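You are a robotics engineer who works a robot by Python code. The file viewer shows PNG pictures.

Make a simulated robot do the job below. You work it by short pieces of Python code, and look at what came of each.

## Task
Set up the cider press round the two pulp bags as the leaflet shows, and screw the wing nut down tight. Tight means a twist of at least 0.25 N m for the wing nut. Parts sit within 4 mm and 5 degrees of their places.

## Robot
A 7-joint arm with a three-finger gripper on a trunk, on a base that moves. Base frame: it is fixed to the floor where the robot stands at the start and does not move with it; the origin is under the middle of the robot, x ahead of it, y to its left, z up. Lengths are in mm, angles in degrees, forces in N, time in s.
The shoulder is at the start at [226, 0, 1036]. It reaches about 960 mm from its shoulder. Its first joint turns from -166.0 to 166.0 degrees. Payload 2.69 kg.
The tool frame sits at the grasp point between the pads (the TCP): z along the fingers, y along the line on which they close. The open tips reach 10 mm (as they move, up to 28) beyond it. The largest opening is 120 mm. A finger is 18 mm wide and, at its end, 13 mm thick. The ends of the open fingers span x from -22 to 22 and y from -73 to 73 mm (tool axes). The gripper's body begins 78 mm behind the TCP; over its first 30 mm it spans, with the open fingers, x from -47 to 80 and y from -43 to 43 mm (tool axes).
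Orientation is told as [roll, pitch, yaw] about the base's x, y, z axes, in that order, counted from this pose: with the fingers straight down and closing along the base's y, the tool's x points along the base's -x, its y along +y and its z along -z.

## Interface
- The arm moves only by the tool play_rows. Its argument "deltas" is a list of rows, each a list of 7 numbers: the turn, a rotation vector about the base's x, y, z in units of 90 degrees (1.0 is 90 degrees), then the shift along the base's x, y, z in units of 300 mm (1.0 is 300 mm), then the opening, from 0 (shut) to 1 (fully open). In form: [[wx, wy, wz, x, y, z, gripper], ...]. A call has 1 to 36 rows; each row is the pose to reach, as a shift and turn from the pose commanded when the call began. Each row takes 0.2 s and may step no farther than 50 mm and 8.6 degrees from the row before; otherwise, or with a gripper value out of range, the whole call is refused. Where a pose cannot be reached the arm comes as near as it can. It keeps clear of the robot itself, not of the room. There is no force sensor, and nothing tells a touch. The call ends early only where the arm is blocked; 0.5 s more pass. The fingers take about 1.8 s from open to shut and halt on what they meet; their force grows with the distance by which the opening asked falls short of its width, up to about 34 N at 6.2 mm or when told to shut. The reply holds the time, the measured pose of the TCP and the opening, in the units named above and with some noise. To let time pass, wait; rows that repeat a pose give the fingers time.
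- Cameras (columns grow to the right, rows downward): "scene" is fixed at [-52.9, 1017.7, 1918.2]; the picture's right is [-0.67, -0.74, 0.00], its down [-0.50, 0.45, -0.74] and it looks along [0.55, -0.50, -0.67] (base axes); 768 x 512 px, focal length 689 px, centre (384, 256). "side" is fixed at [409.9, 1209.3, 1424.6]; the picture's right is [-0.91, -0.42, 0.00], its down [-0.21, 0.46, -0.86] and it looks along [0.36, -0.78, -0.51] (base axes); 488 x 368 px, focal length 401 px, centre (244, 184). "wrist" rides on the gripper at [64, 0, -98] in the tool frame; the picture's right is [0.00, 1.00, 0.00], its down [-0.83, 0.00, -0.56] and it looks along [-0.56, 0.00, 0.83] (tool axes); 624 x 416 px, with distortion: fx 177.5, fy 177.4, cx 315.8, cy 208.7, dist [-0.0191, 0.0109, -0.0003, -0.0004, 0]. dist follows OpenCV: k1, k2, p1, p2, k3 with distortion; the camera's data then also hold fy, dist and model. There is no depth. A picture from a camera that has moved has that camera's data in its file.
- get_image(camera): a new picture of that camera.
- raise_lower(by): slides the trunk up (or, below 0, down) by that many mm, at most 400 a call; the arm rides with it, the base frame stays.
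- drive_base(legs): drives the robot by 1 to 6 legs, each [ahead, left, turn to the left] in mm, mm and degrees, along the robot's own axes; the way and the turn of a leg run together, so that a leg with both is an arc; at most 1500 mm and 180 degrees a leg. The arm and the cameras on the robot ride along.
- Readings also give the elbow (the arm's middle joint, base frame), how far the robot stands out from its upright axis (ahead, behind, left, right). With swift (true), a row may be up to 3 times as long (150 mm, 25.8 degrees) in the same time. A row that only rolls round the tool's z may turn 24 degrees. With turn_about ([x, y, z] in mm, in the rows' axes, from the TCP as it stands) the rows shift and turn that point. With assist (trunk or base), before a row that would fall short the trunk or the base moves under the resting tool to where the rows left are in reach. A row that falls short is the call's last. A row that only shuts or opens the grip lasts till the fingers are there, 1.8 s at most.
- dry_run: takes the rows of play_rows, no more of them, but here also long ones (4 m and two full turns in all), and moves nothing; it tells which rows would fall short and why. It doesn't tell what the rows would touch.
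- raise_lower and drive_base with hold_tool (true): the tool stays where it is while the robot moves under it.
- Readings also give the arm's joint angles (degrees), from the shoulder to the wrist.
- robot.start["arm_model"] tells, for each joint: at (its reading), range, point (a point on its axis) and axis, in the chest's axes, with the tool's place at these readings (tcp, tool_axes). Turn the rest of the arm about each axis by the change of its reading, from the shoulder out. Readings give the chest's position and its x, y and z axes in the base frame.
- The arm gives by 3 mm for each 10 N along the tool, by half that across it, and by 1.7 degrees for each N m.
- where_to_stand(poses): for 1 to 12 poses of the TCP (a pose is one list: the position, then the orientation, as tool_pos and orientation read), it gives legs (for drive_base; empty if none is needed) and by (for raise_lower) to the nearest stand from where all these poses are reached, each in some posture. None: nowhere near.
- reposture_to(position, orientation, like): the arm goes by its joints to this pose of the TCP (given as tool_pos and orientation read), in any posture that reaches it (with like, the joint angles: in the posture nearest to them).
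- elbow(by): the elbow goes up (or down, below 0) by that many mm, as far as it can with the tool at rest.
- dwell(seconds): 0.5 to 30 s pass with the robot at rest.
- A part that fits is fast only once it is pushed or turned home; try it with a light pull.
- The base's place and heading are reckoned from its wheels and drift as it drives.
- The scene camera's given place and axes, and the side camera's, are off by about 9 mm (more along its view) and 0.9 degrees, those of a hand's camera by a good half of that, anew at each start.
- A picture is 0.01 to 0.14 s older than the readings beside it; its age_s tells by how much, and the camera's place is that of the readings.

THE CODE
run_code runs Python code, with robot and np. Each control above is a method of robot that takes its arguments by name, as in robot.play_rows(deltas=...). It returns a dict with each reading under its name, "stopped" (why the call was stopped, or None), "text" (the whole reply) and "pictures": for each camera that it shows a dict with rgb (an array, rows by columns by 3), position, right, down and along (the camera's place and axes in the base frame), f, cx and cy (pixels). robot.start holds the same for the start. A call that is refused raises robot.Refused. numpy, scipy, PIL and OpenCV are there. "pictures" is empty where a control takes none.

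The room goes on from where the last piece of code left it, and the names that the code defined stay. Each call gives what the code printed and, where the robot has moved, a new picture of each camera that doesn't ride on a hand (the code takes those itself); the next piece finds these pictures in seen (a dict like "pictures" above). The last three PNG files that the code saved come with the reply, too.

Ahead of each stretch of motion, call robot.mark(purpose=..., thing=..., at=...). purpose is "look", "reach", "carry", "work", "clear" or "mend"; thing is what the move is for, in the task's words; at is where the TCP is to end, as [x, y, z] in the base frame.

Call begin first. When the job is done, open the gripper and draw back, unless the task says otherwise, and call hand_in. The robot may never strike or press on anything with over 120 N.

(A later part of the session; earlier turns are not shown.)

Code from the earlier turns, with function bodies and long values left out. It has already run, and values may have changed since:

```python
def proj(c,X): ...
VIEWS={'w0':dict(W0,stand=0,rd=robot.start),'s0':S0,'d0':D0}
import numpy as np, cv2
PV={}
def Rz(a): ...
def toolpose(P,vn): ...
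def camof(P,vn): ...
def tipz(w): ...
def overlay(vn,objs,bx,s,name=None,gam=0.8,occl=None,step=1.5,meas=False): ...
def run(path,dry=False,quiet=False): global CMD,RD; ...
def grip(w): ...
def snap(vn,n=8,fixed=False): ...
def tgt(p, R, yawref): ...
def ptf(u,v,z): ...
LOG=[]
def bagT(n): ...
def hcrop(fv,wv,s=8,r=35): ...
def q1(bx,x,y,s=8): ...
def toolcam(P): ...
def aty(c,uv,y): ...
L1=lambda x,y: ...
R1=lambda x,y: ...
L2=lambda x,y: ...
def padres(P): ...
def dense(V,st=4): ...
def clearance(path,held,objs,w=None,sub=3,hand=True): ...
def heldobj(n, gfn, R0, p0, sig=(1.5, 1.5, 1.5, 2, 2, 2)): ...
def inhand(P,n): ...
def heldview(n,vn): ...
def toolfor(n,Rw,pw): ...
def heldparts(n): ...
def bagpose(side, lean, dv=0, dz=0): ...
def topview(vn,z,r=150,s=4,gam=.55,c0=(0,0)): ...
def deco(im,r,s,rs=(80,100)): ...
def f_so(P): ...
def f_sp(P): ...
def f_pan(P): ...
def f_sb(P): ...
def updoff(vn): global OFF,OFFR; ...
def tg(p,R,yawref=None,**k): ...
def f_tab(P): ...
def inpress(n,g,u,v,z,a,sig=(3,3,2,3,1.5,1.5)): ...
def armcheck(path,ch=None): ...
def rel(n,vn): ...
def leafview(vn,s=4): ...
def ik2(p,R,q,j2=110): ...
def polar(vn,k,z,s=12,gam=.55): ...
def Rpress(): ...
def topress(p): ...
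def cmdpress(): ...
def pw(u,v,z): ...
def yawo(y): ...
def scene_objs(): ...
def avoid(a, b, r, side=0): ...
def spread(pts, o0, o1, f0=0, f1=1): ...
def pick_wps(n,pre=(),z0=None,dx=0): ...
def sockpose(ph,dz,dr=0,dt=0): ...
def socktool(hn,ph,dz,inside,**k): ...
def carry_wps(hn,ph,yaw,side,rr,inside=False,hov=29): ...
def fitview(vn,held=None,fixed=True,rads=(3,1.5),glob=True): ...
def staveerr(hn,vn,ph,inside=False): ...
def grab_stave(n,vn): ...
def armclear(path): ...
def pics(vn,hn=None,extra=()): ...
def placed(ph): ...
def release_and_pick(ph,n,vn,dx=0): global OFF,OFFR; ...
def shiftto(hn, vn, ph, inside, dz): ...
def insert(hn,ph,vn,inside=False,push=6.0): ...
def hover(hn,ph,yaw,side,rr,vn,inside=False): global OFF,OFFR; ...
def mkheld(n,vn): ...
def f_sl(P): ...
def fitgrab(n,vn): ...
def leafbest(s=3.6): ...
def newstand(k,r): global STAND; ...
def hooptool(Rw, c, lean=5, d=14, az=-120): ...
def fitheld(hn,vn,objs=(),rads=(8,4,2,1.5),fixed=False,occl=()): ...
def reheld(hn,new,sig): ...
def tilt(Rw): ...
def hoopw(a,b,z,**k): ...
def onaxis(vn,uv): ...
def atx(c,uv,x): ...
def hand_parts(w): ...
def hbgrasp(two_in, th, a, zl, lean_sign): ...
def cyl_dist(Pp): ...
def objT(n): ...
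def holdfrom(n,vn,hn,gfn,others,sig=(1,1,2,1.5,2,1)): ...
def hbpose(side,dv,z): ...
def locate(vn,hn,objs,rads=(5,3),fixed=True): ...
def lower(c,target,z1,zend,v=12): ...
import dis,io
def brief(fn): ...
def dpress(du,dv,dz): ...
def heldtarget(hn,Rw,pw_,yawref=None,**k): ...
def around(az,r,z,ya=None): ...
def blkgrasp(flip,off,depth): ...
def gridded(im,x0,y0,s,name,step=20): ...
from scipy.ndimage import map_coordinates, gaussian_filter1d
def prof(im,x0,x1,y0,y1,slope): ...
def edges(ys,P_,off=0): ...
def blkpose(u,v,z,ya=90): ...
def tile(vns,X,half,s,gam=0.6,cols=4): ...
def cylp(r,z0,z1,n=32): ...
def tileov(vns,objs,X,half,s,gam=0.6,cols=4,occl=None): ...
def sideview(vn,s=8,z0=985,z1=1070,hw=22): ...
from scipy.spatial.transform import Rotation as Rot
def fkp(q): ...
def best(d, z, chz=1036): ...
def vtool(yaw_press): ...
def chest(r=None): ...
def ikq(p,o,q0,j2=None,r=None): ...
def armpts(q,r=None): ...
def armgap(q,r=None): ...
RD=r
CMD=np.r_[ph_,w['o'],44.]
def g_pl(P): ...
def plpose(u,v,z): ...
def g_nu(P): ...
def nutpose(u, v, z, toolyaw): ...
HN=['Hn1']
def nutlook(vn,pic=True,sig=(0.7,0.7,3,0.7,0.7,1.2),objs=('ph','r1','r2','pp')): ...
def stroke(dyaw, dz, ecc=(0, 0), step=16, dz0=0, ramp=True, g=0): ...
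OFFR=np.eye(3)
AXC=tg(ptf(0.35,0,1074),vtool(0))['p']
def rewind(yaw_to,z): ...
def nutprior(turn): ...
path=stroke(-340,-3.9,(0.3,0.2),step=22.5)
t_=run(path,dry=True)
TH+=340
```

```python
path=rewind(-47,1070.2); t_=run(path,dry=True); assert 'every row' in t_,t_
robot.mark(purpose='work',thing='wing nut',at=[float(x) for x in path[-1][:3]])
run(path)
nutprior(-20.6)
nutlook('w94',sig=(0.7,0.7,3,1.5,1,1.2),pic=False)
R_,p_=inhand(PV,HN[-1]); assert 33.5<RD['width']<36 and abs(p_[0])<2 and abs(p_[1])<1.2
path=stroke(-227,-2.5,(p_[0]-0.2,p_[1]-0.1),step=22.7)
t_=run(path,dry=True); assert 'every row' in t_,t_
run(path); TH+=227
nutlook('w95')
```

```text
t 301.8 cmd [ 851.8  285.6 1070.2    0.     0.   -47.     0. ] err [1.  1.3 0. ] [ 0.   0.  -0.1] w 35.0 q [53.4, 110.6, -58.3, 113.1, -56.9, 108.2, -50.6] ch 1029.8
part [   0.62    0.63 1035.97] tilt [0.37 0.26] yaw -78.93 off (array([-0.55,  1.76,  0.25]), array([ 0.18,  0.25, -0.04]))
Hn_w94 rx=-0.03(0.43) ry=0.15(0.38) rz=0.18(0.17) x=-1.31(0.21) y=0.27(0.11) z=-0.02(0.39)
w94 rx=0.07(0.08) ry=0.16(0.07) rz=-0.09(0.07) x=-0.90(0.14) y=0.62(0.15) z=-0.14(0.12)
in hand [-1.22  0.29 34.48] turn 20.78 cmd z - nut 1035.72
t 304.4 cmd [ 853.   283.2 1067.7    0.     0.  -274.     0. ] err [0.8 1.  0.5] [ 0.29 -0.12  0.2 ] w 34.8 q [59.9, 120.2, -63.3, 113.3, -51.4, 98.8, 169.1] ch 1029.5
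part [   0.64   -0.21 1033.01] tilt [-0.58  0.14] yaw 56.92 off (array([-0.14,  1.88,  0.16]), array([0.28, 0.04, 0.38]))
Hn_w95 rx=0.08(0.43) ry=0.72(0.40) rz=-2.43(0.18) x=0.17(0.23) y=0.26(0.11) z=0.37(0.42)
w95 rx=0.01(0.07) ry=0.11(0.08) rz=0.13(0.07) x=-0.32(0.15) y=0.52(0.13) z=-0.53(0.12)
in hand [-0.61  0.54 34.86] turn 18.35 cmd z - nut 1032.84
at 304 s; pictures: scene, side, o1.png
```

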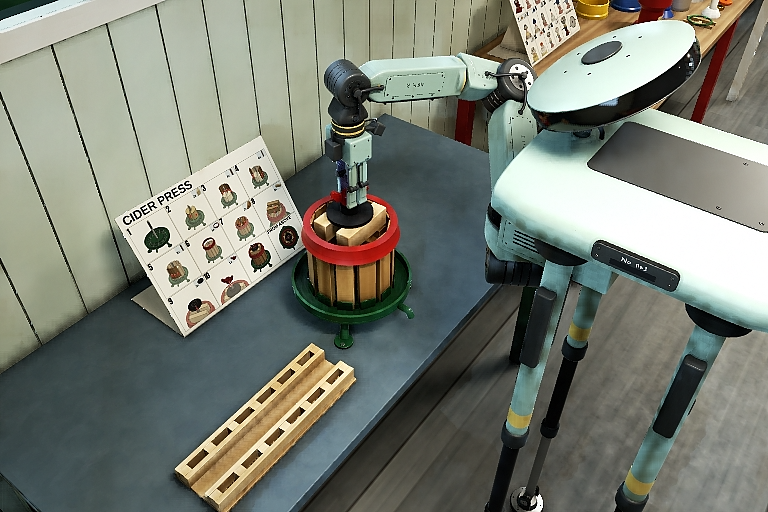

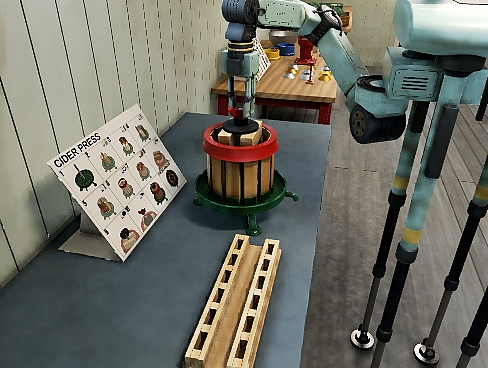

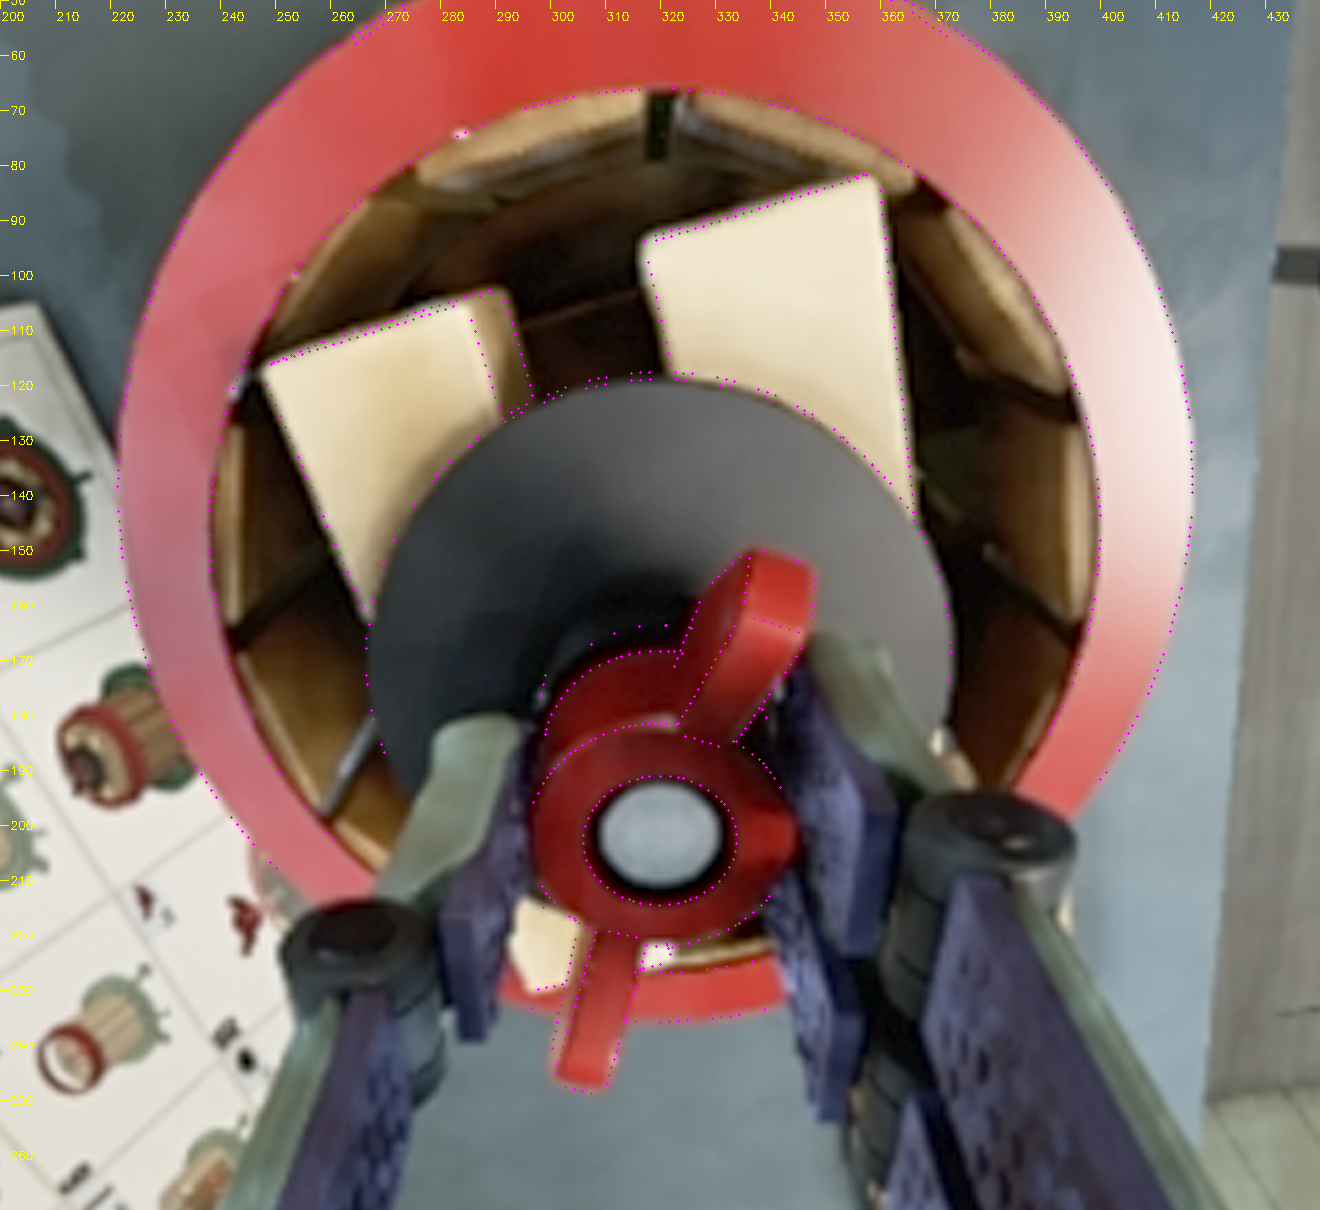

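```python
AXC=AXC+np.array([0,-0.4,0])
path=rewind(70,1067.4); t_=run(path,dry=True); assert 'every row' in t_,t_
robot.mark(purpose='work',thing='wing nut',at=[float(x) for x in path[-1][:3]])
run(path)
nutprior(-2)
nutlook('w96',sig=(0.7,0.7,3,1.5,1,1.2),pic=False)
R_,p_=inhand(PV,HN[-1]); assert 33.5<RD['width']<36 and abs(p_[0])<2 and abs(p_[1])<1.2
path=stroke(-344,-3.8,(0.7*p_[0],0.2),step=23)
t_=run(path,dry=True); assert 'every row' in t_,t_
run(path); TH+=344
nutlook('w97')
```

```text
t 310.1 cmd [ 851.8  285.2 1067.4    0.     0.    70.     0. ] err [ 0.7 -0.2 -1.1] [0.03 0.09 0.1 ] w 34.5 q [51.0, 106.2, -56.4, 113.6, -59.6, 112.1, -165.3] ch 1030.1
part [   0.77   -0.17 1032.86] tilt [-0.21 -0.05] yaw 56.78 off (array([ 0.38, -0.22, -0.57]), array([0.07, 0.21, 0.32]))
Hn_w96 rx=0.37(0.40) ry=0.15(0.46) rz=0.42(0.15) x=-1.16(0.24) y=0.19(0.10) z=-0.53(0.45)
w96 rx=0.05(0.07) ry=0.14(0.07) rz=0.08(0.07) x=0.43(0.13) y=-0.10(0.12) z=-0.17(0.12)
in hand [-1.07 -0.03 33.97] turn 2.42 cmd z - nut 1033.43
t 313.7 cmd [ 852.   285.2 1063.6    0.     0.  -274.     0. ] err [ 1.3  0.6 -1.6] [-0.41 -0.07  0.  ] w 34.5 q [60.1, 121.2, -64.4, 113.8, -51.2, 97.8, 168.8] ch 1030.5
part [   0.79   -0.15 1028.49] tilt [-0.57 -0.22] yaw 72.98 off (array([ 0.3 , -0.15, -0.58]), array([-0.34,  0.08,  0.36]))
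Hn_w97 rx=0.04(0.40) ry=-0.00(0.45) rz=-0.15(0.14) x=-0.12(0.23) y=-0.06(0.09) z=0.56(0.49)
w97 rx=0.08(0.07) ry=0.12(0.08) rz=0.20(0.07) x=-0.39(0.14) y=-0.02(0.12) z=-0.09(0.11)
in hand [-1.19 -0.12 34.52] turn 2.27 cmd z - nut 1029.08
at 314 s; pictures: scene, side, o1.png
```

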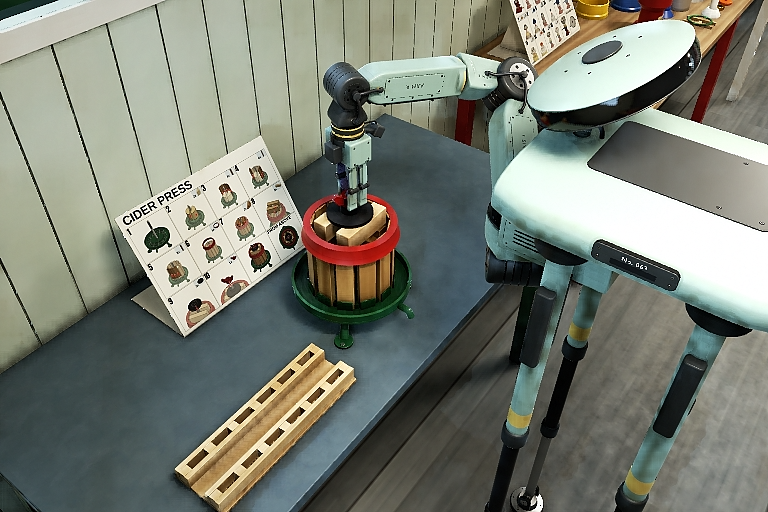

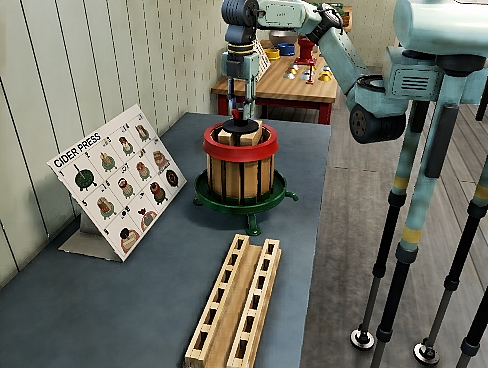

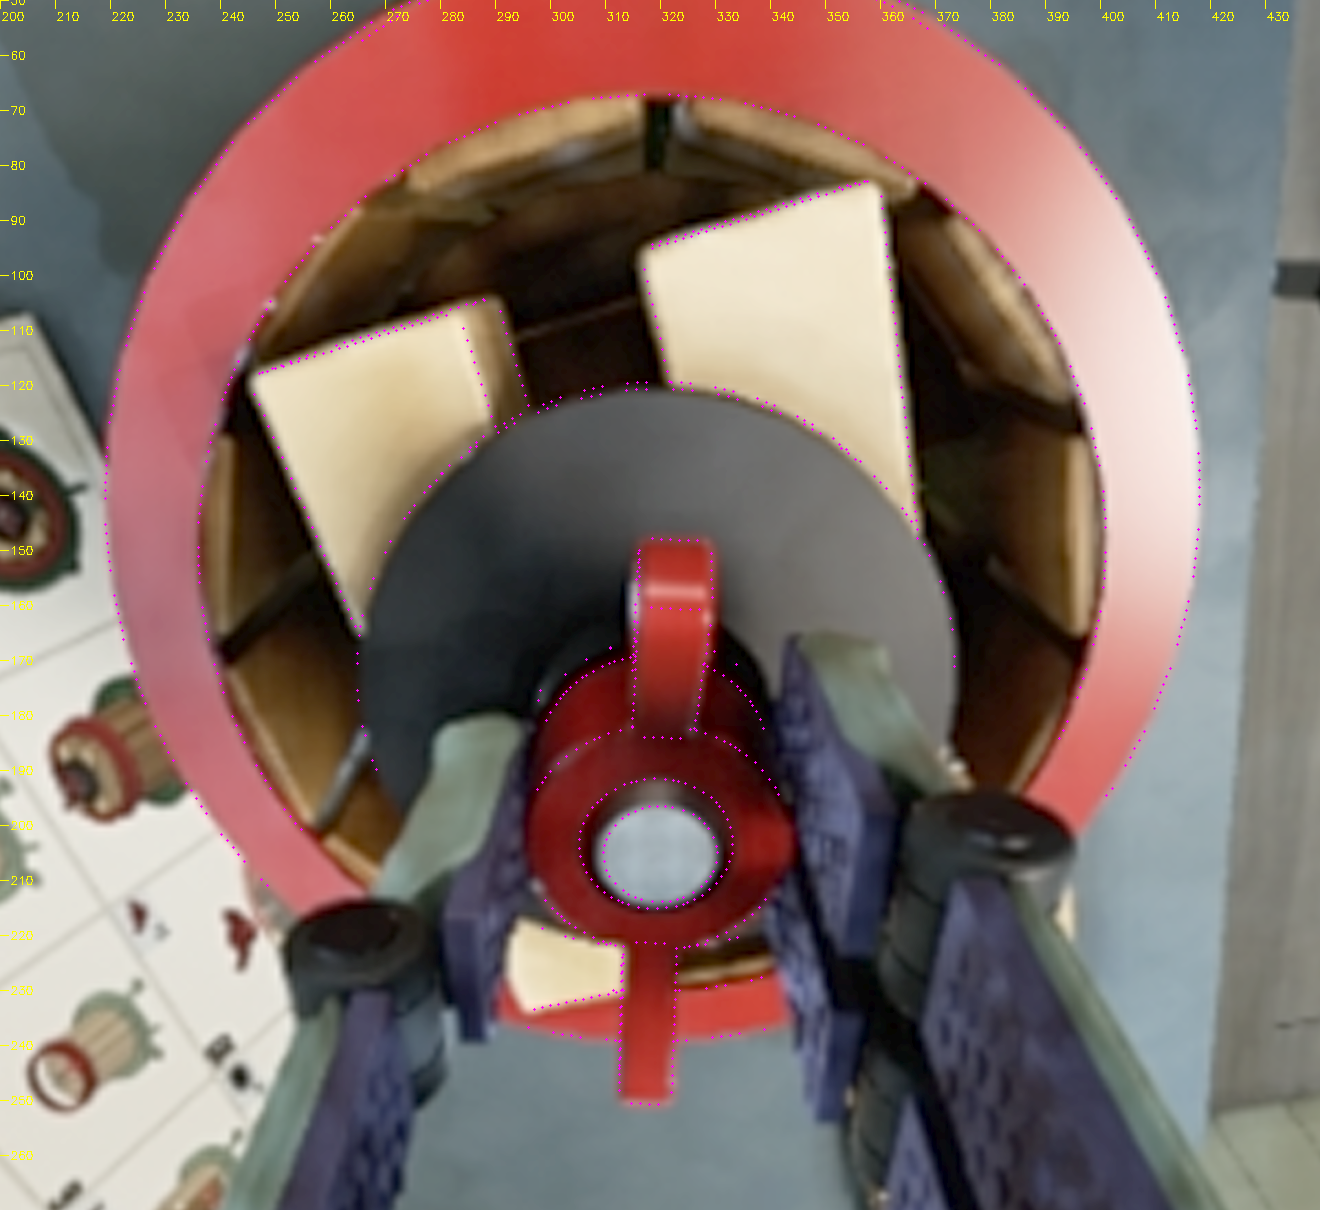

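```python
AXC=AXC+np.array([0,0.4,0])
path=rewind(74,1062.6); path[-1,6]=31; t_=run(path,dry=True); assert 'every row' in t_,t_
robot.mark(purpose='work',thing='wing nut',at=[float(x) for x in path[-1][:3]])
run(path)
nutprior(10)
nutlook('w98',sig=(0.7,0.7,3,1.5,1,1.2),pic=False)
R_,p_=inhand(PV,HN[-1]); assert 33.5<RD['width']<36.5 and abs(p_[0])<2 and abs(p_[1])<1.2
path=stroke(-125,-1.4,(0.5*p_[0],0.1),step=21,g=31)
run(path); TH+=125
nutlook('w99')
```

```text
t 319.4 cmd [ 851.8  285.6 1062.6    0.     0.    74.    31. ] err [ 1.3  0.6 -0.9] [-0.01 -0.41 -0.1 ] w 35.1 q [50.6, 105.4, -56.1, 114.1, -60.3, 112.5, -168.5] ch 1030.0
part [   0.69   -0.09 1028.42] tilt [-0.14  0.03] yaw 72.7 off (array([ 0.37, -0.26,  0.11]), array([-0.04, -0.19,  0.16]))
Hn_w98 rx=-0.16(0.37) ry=0.15(0.44) rz=0.35(0.15) x=-0.85(0.24) y=0.04(0.10) z=-0.21(0.47)
w98 rx=0.04(0.07) ry=0.17(0.07) rz=0.14(0.07) x=-0.32(0.13) y=-0.14(0.12) z=0.04(0.11)
in hand [-0.76  0.14 34.29] turn -9.65 cmd z - nut 1028.31
t 321.2 cmd [ 851.5  286.2 1061.2    0.     0.   -51.    31. ] err [1.  0.1 0.1] [-0.44 -0.1   0.2 ] w 34.9 q [56.7, 115.7, -61.8, 113.9, -54.6, 102.8, -50.3] ch 1028.0
part [   0.77    0.02 1026.84] tilt [0.45 0.12] yaw -48.87 off (array([ 0.67, -0.05,  0.1 ]), array([-0.4 ,  0.07,  0.31]))
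Hn_w99 rx=-0.28(0.36) ry=0.55(0.39) rz=-3.28(0.15) x=0.44(0.21) y=0.05(0.09) z=0.16(0.44)
w99 rx=0.06(0.07) ry=0.13(0.07) rz=-0.01(0.07) x=0.23(0.12) y=0.26(0.12) z=-0.27(0.11)
in hand [ 0.02  0.39 34.46] turn -12.93 cmd z - nut 1026.74
at 321 s; pictures: scene, side, o1.png
```

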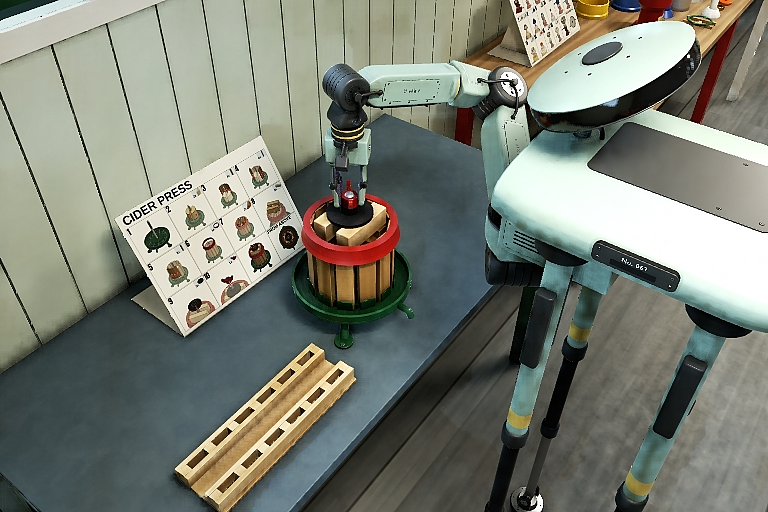

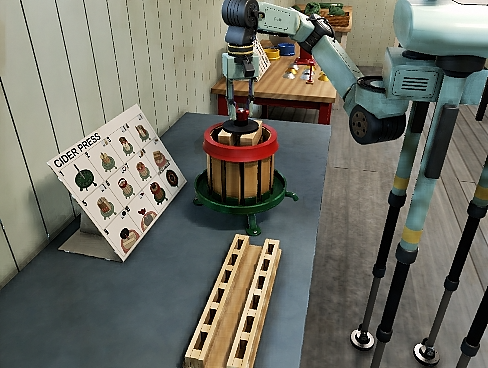

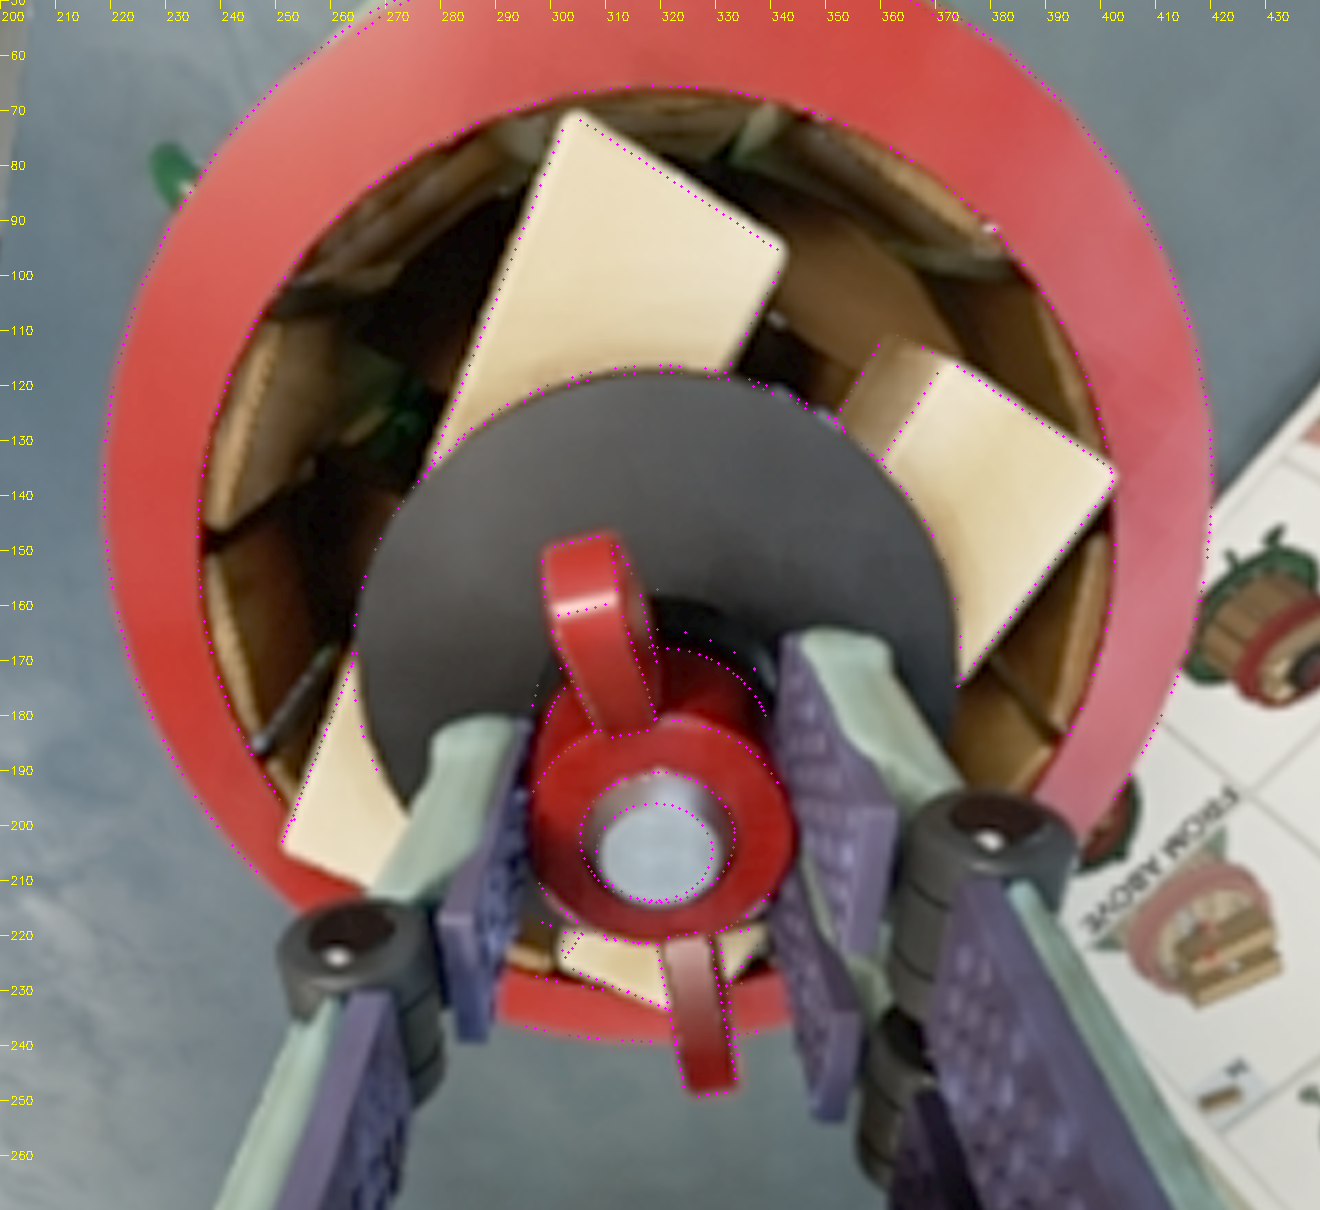

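```python
def nutstate(vn):
    R_,p_=inhand(PV,HN[-1]); tp,tR=toolpose(PV,vn); Rw=Rpress().T@tR@R_
    lag=np.degrees(Rot.from_matrix(OFFR).as_rotvec())[2]
    return dict(lag=round(lag,2),inhand=round(np.degrees(np.arctan2(-R_[1,0],-R_[0,0])),2),nut=round(np.degrees(np.arctan2(Rw[1,0],Rw[0,0])),2),z=round((tp+tR@p_)[2],2),rd=round(((RD['orientation'][2]-CMD[5]+180)%360-180),2))
print(nutstate('w99'))
run(stroke(-16,-0.18,(0,0),step=8,ramp=False,g=31)); TH+=16
nutlook('w100',sig=(0.7,0.7,6,1,1,1)); print(nutstate('w100'))
```

```text
{'lag': np.float64(0.31), 'inhand': np.float64(-12.93), 'nut': np.float64(-48.87), 'z': np.float64(1026.84), 'rd': np.float64(0.2)}
t 321.9 cmd [ 851.5  286.2 1061.     0.     0.   -67.    31. ] err [0.8 0.1 0.2] [-0.28 -0.12  0.2 ] w 34.9 q [56.9, 115.4, -61.7, 114.2, -54.7, 102.7, -34.3] ch 1029.4
part [   0.63    0.26 1026.56] tilt [ 0.96 -0.12] yaw -64.75 off (array([ 0.34, -0.1 ,  0.16]), array([-0.2 , -0.06,  0.29]))
Hn_w100 rx=0.08(0.35) ry=0.40(0.39) rz=-0.14(0.15) x=-0.03(0.22) y=0.14(0.09) z=0.17(0.44)
w100 rx=0.08(0.07) ry=0.07(0.07) rz=-0.11(0.07) x=0.56(0.13) y=0.34(0.12) z=-0.19(0.12)
in hand [ 0.24  0.49 34.62] turn -13.07 cmd z - nut 1026.4
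{'lag': np.float64(0.29), 'inhand': np.float64(-13.07), 'nut': np.float64(-64.75), 'z': np.float64(1026.56), 'rd': np.float64(0.2)}
at 322 s; pictures: scene, side, o1.png
```

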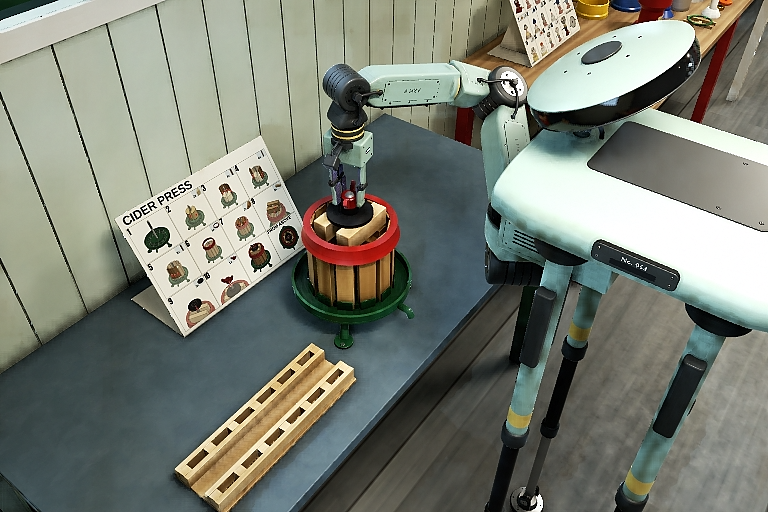

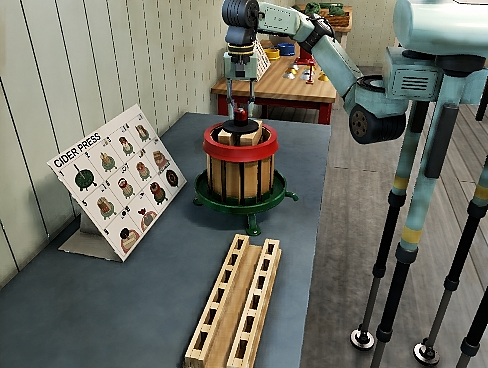

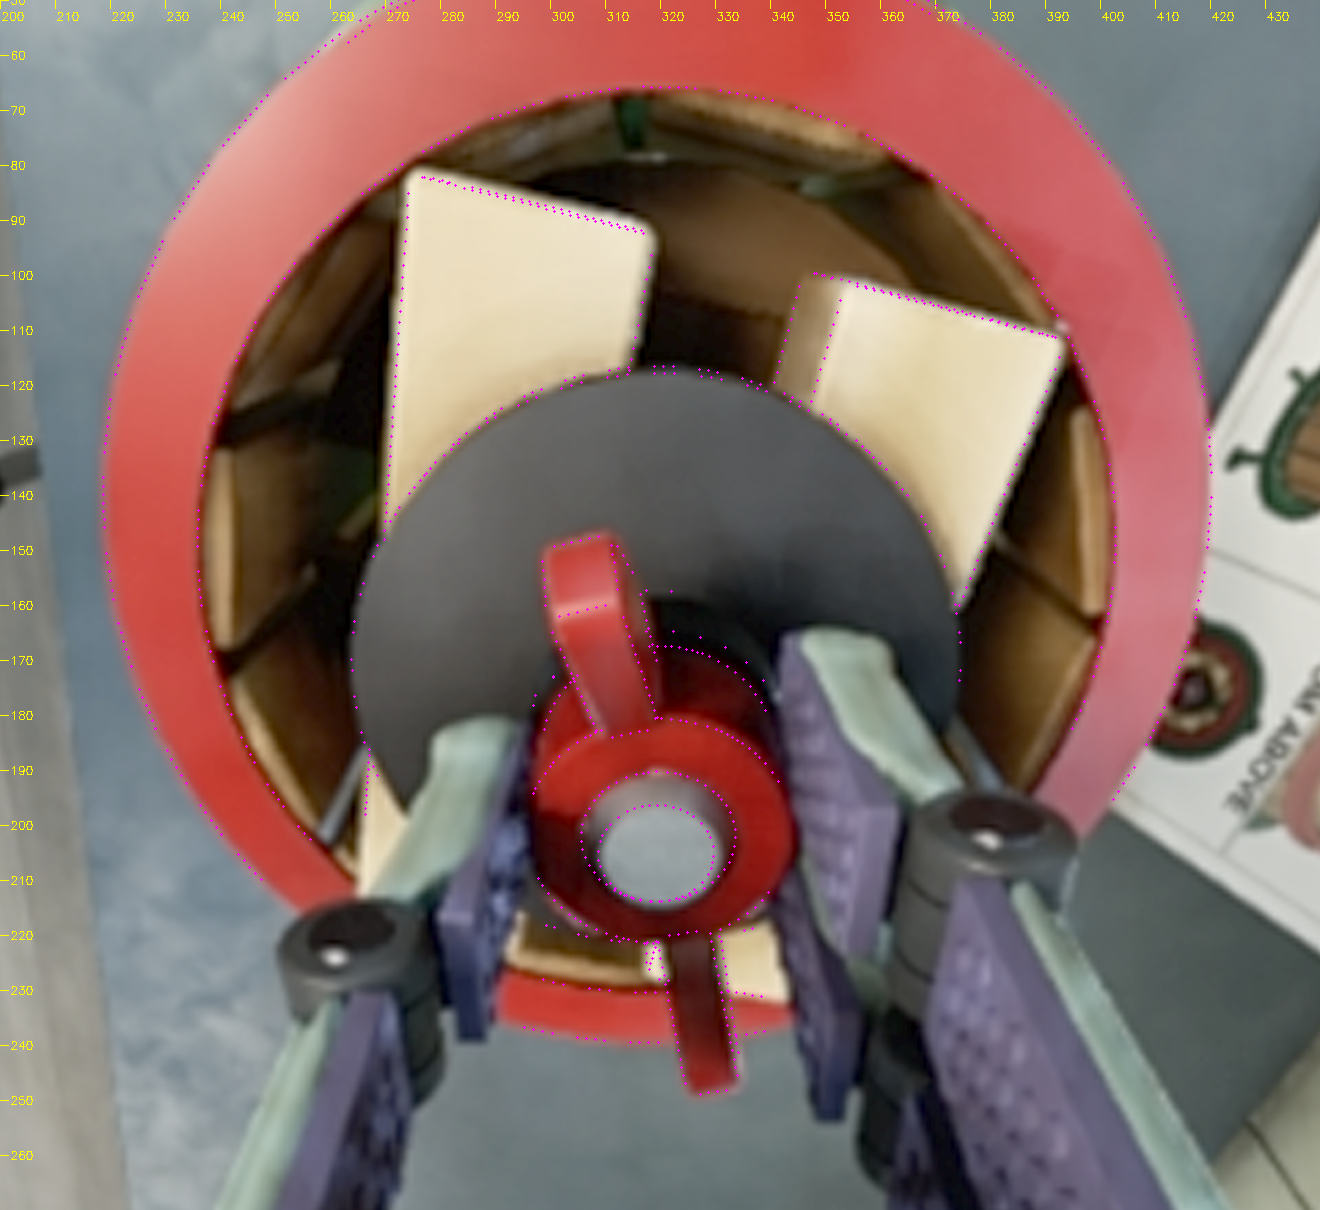

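```python
import contextlib
VN=100
def stepturn(d,g=31,pic=False):
    global VN,TH
    run(stroke(-d,-d/90.,(0,0),step=9,ramp=False,g=g),quiet=True); TH+=d; VN+=1
    with contextlib.redirect_stdout(io.StringIO()):
        nutlook('w%d'%VN,sig=(0.7,0.7,6,1,1,1),pic=pic)
    s={k:float(v) for k,v in nutstate('w%d'%VN).items()}; print(VN,'yaw',CMD[5],s,'J7',RD['joint angles'][6],'w',RD['width']); return s
last=nutstate('w100')
for i in range(5):
    s=stepturn(18,pic=True)
    if s['lag']>0.55 or s['inhand']<last['inhand']-1.2: break
    last=s
```

```text
101 yaw -85.0 {'lag': 0.26, 'inhand': -13.29, 'nut': -82.57, 'z': 1026.51, 'rd': 0.3} J7 -16.6 w 34.9
102 yaw -103.0 {'lag': 0.2, 'inhand': -13.38, 'nut': -100.53, 'z': 1026.77, 'rd': 0.2} J7 1.2 w 34.9
103 yaw -121.0 {'lag': 0.18, 'inhand': -13.46, 'nut': -118.47, 'z': 1027.23, 'rd': 0.1} J7 18.7 w 34.9
104 yaw -139.0 {'lag': 0.27, 'inhand': -13.78, 'nut': -136.06, 'z': 1027.18, 'rd': 0.2} J7 36.3 w 34.9
105 yaw -157.0 {'lag': 0.33, 'inhand': -12.52, 'nut': -155.26, 'z': 1026.85, 'rd': 0.2} J7 54.9 w 34.3
at 326 s; pictures: scene, side, o1.png
```

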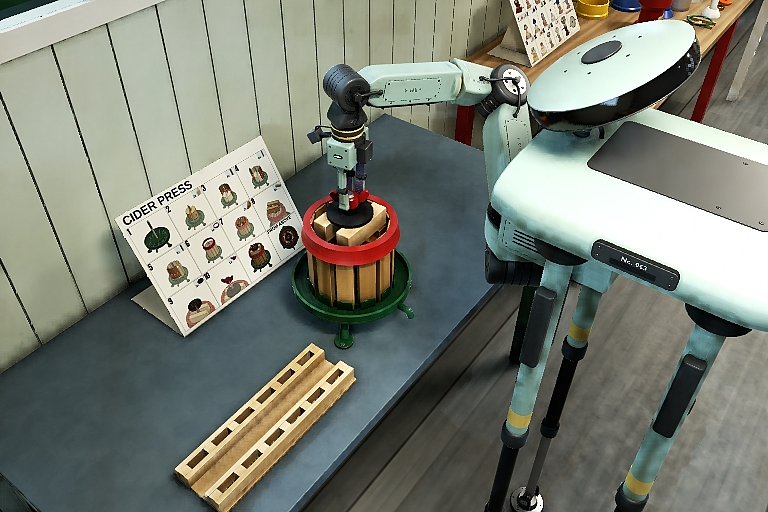

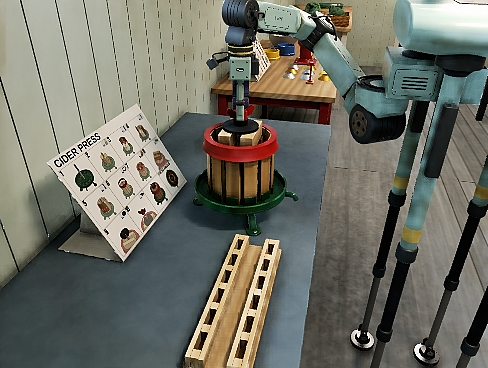

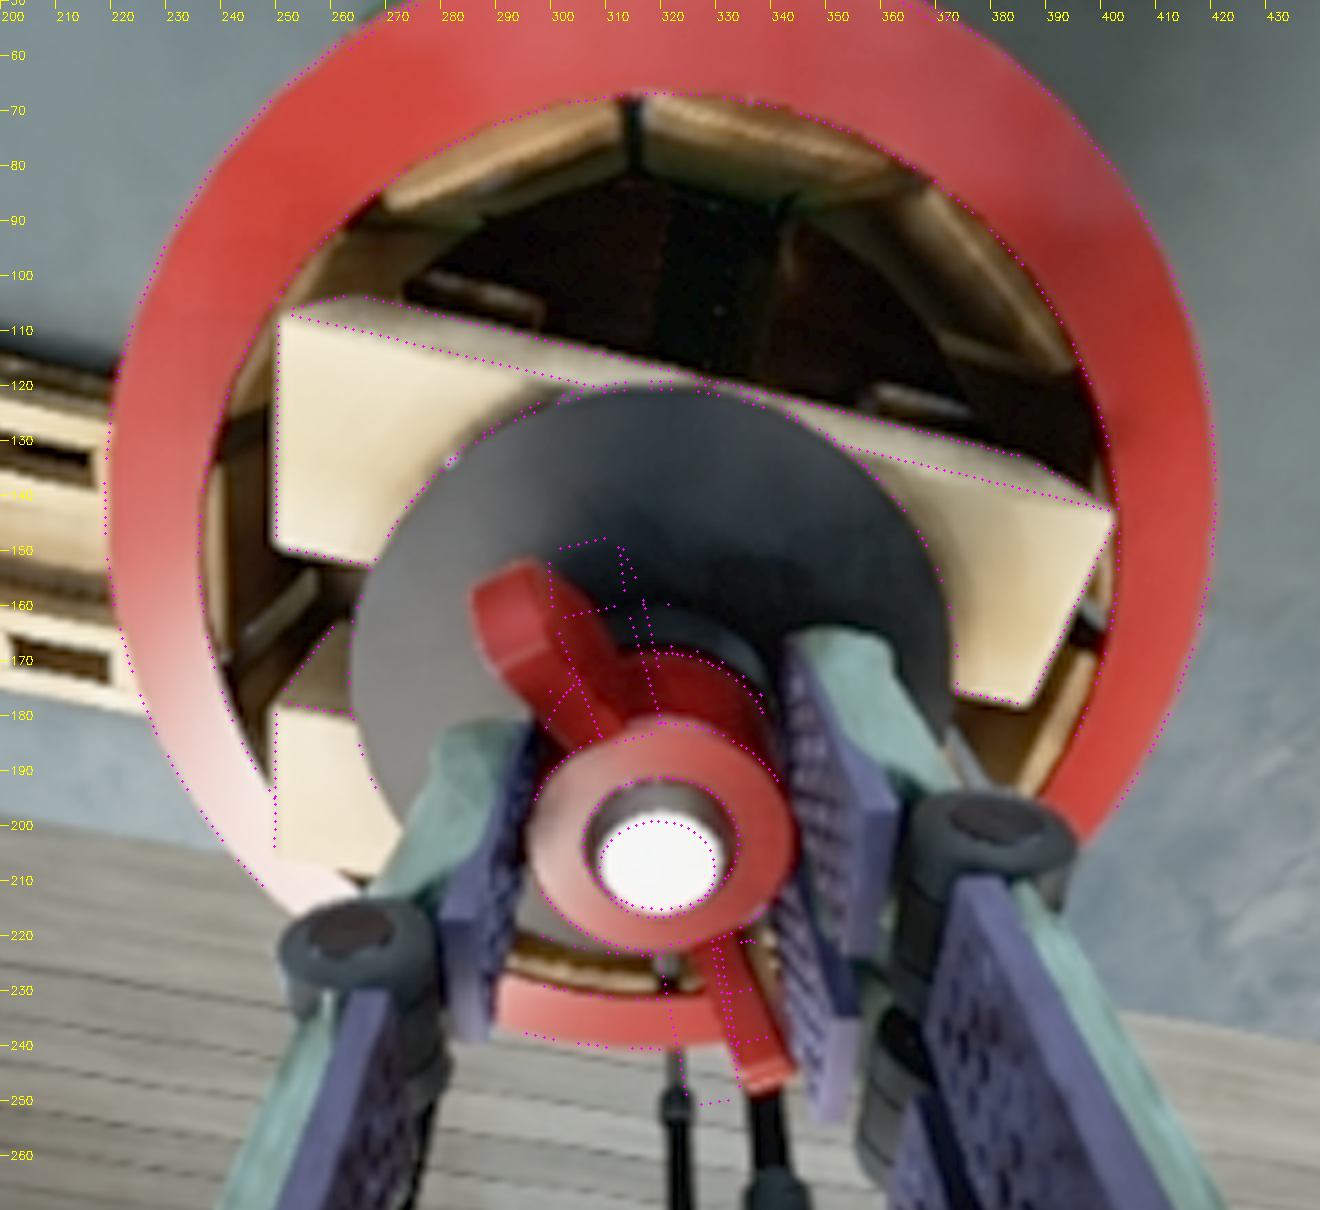

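```python
def refitnut(vn,turn,pic=True):
    nutprior(-turn); hn=HN[-1]; heldview(hn,vn)
    with contextlib.redirect_stdout(io.StringIO()):
        locate(vn,hn,['ph','r1','r2','pp'],fixed=False)
    s={k:float(v) for k,v in nutstate(vn).items()}; print(vn,s,inhand(PV,hn)[1].round(2))
    if pic: overlay(vn,[hn+'@'+vn,'tip'],(260,130,400,270),9,name='o1.png',gam=0.65)
    return s
refitnut('w105',-26.5)
print(LOG[-1])
```

```text
w105 {'lag': 0.33, 'inhand': -26.4, 'nut': -141.38, 'z': 1026.06, 'rd': 0.2} [-0.97  0.76 33.99]
(4, array([ 851.51,  286.19, 1060.02,    0.  ,    0.  , -157.  ,   31.  ]), array([ 2.09,  0.11, -0.02]), array([ 0.12, -0.28,  0.2 ]), [57.7, 116.6, -62.4, 114.3, -54.2, 101.1, 54.9], 34.3)
at 326 s; pictures: o1.png
```

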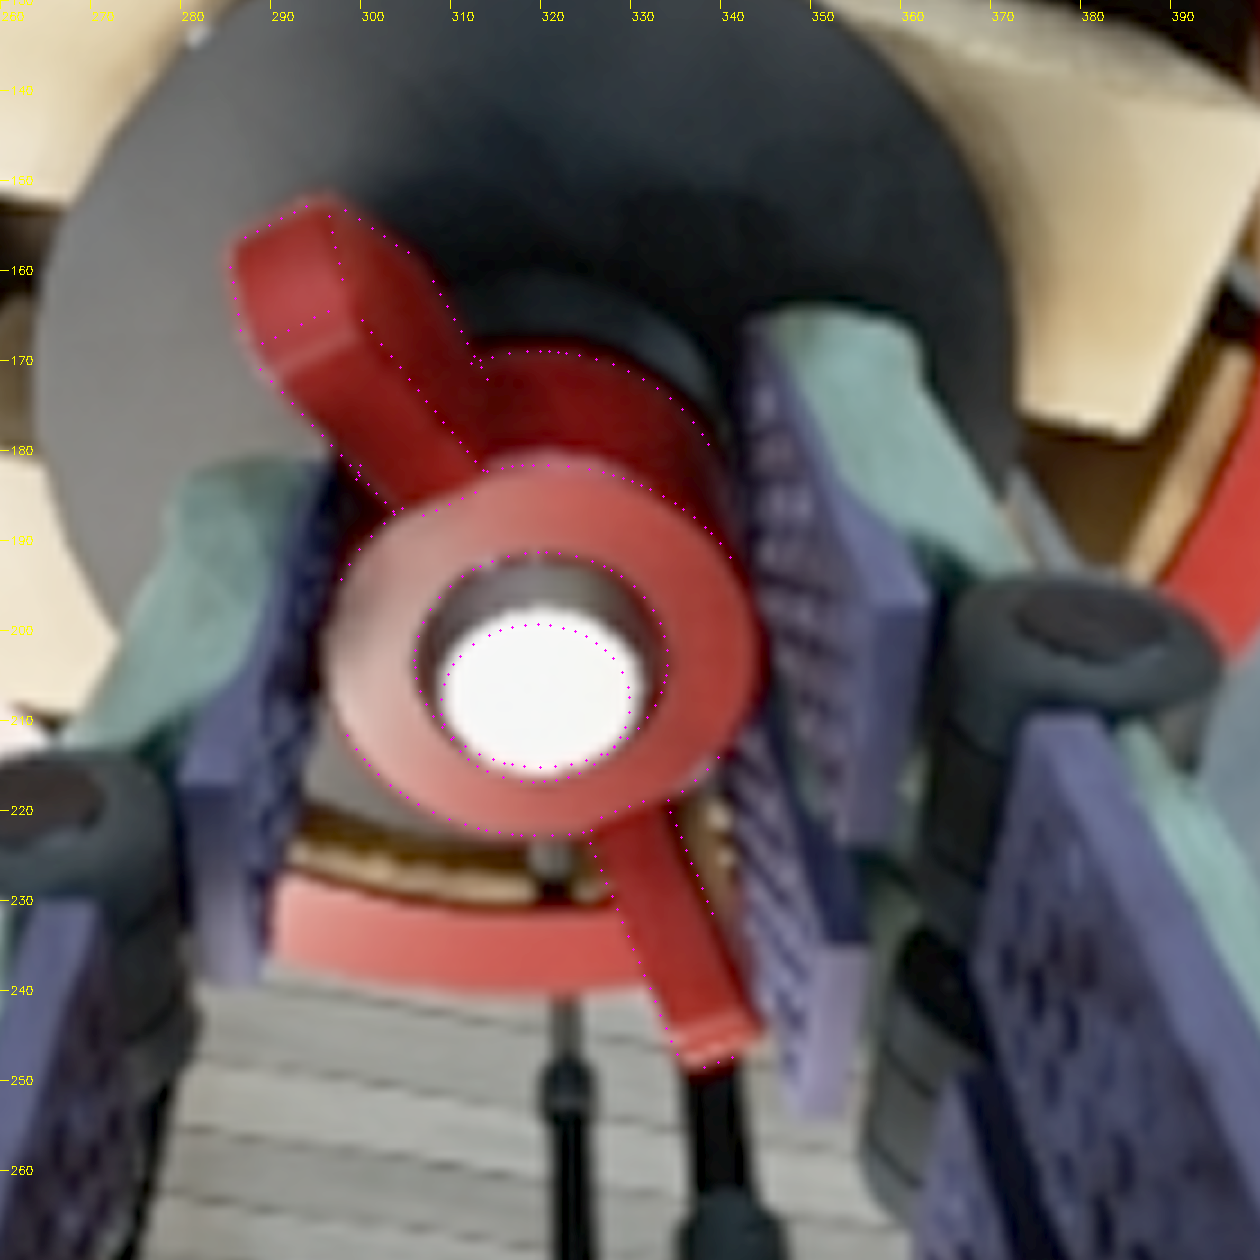

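```python
robot.mark(purpose='work',thing='wing nut',at=[float(x) for x in CMD[:3]])
grip(0)
run(stroke(-6,0,(0,0),step=3,ramp=False,g=0)); TH+=6
snap('w106',n=6)
# find the wings' angle afresh, by trying several starts
def bestturn(vn,cands):
    tp,tR=toolpose(PV,vn); c_=camof(PV,vn); im=VIEWS[vn]['rgb'].astype(float); red=(im[...,0]-0.5*(im[...,1]+im[...,2]))/(im.sum(2)+30)
    out=[]
    for t in cands:
        R_=Rz(t)@np.diag([-1.,1,-1]); P_=np.array([[s*r,y,z] for s in (1,-1) for r,z in [(24,27),(28,30),(32,32),(36,34),(38,31)] for y in (-2.5,0,2.5)])
        uv=proj(c_,(P_@R_.T+[0,0,34.3])@tR.T+tp)-.5
        out.append(map_coordinates(red,[uv[:,1],uv[:,0]],order=1).mean())
    return cands[int(np.argmax(out))]
t0=bestturn('w106',np.arange(-45,-10,1.)); print(t0)
refitnut('w106',t0)
```

```text
t 326.3 cmd [ 851.5  286.2 1060.     0.     0.  -157.     0. ] err [ 2.  0. -0.] [ 0.06 -0.41 -0.1 ] w 34.3 q [57.8, 116.7, -62.4, 114.5, -54.2, 100.9, 55.1] ch 1030.3
t 327.1 cmd [ 851.5  286.2 1060.     0.     0.  -163.     0. ] err [ 2.2  0.1 -0.1] [-0.17 -0.47  0.3 ] w 34.3 q [57.2, 115.9, -61.9, 114.3, -54.7, 101.8, 61.3] ch 1028.6
-26.0
w106 {'lag': 0.52, 'inhand': -26.83, 'nut': -146.76, 'z': 1025.86, 'rd': 0.3} [-1.05  0.82 34.08]
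at 327 s; pictures: scene, side, o1.png
```

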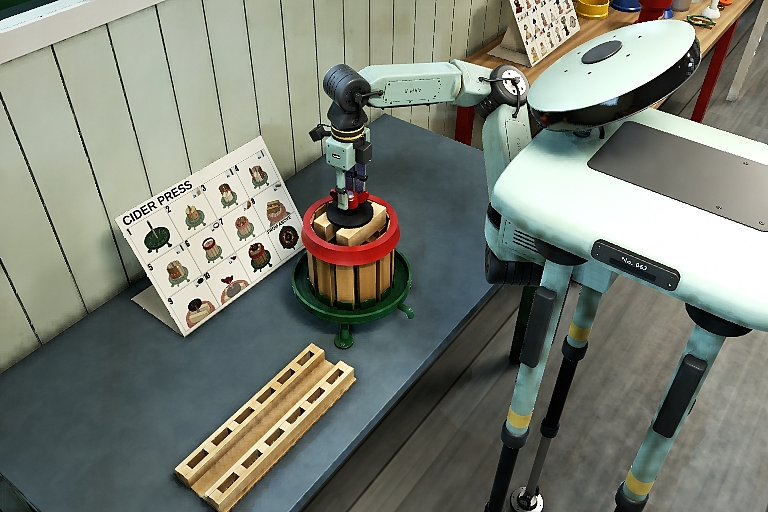

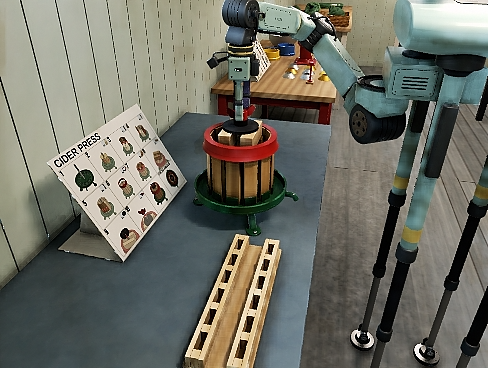

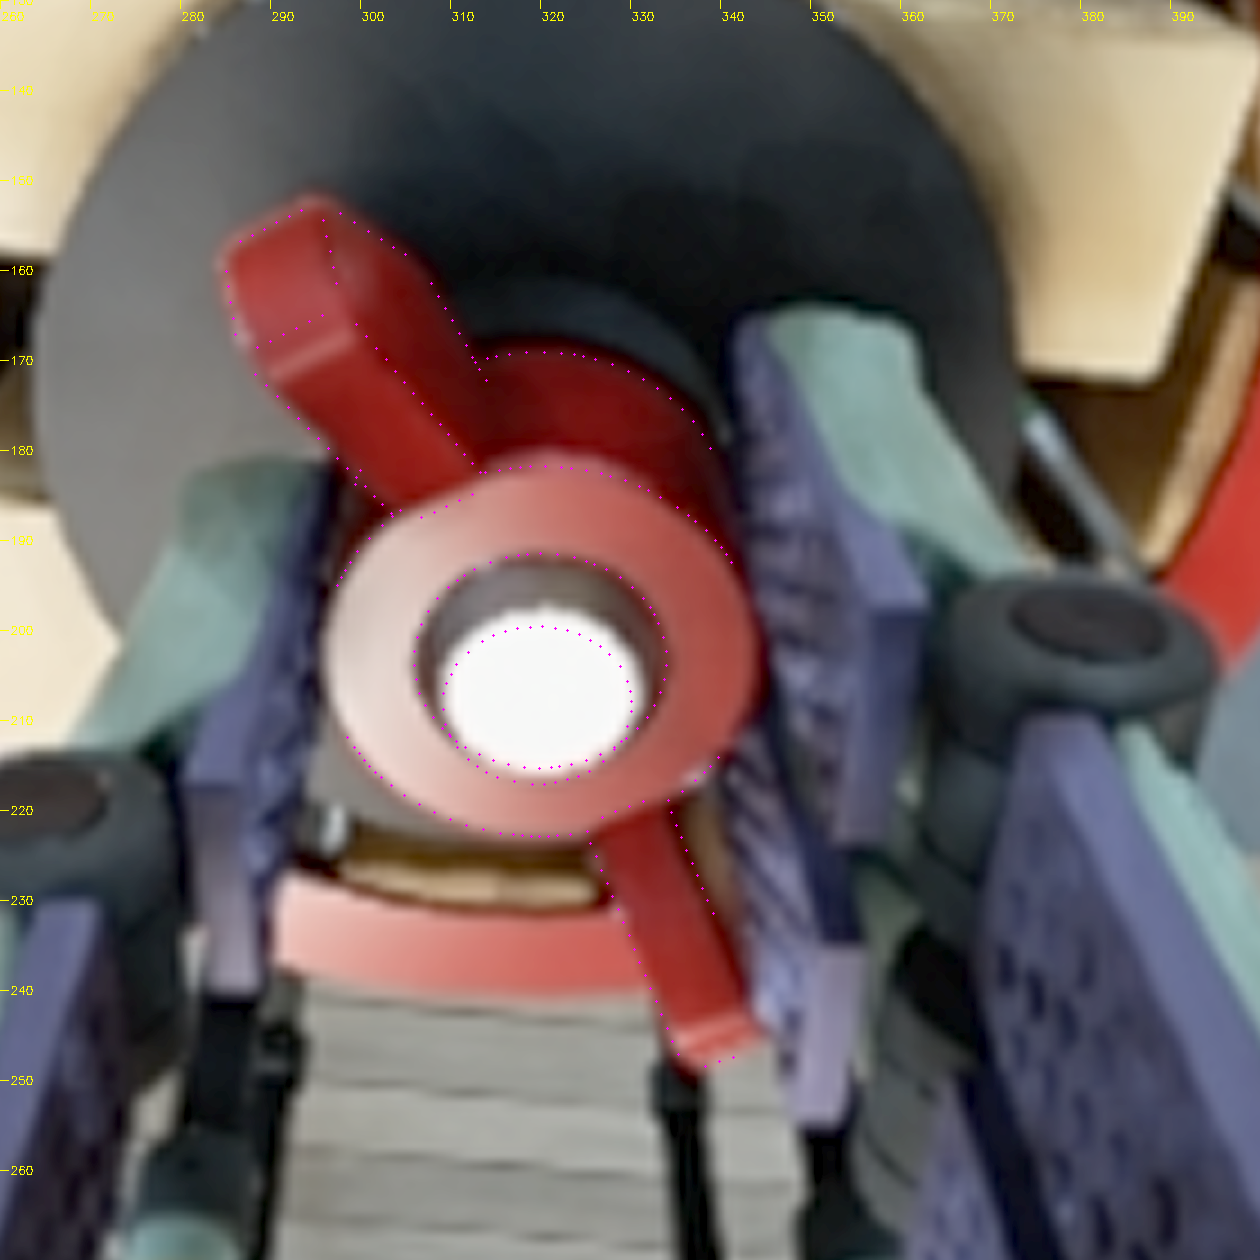

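```python
VN=106
def tighten(d):
    global VN,TH
    run(stroke(-d,-d/120.,(0,0),step=5,ramp=False,g=0),quiet=True); TH+=d; VN+=1; vn='w%d'%VN
    snap(vn,n=6); t0=bestturn(vn,np.arange(-45,-10,1.)); s=refitnut(vn,t0); print('   ',CMD[5],RD['tool_pos'],RD['orientation'],RD['width'],RD['joint angles'][6]); return s
for i in range(4):
    s=tighten(8)
    if s['lag']>1.0: break
```

```text
w107 {'lag': 0.83, 'inhand': -29.7, 'nut': -151.58, 'z': 1025.6, 'rd': 0.6} [-1.64  0.62 34.25]
    -171.0 [854.9, 287.0, 1059.6] [0.1, 0.5, -170.4] 34.3 68.9
w108 {'lag': 1.07, 'inhand': -29.96, 'nut': -159.08, 'z': 1025.47, 'rd': 0.8} [-1.7   0.62 34.35]
    -179.0 [854.9, 286.9, 1059.5] [0.1, 0.5, -178.2] 34.3 76.8
at 329 s; pictures: scene, side, o1.png
```

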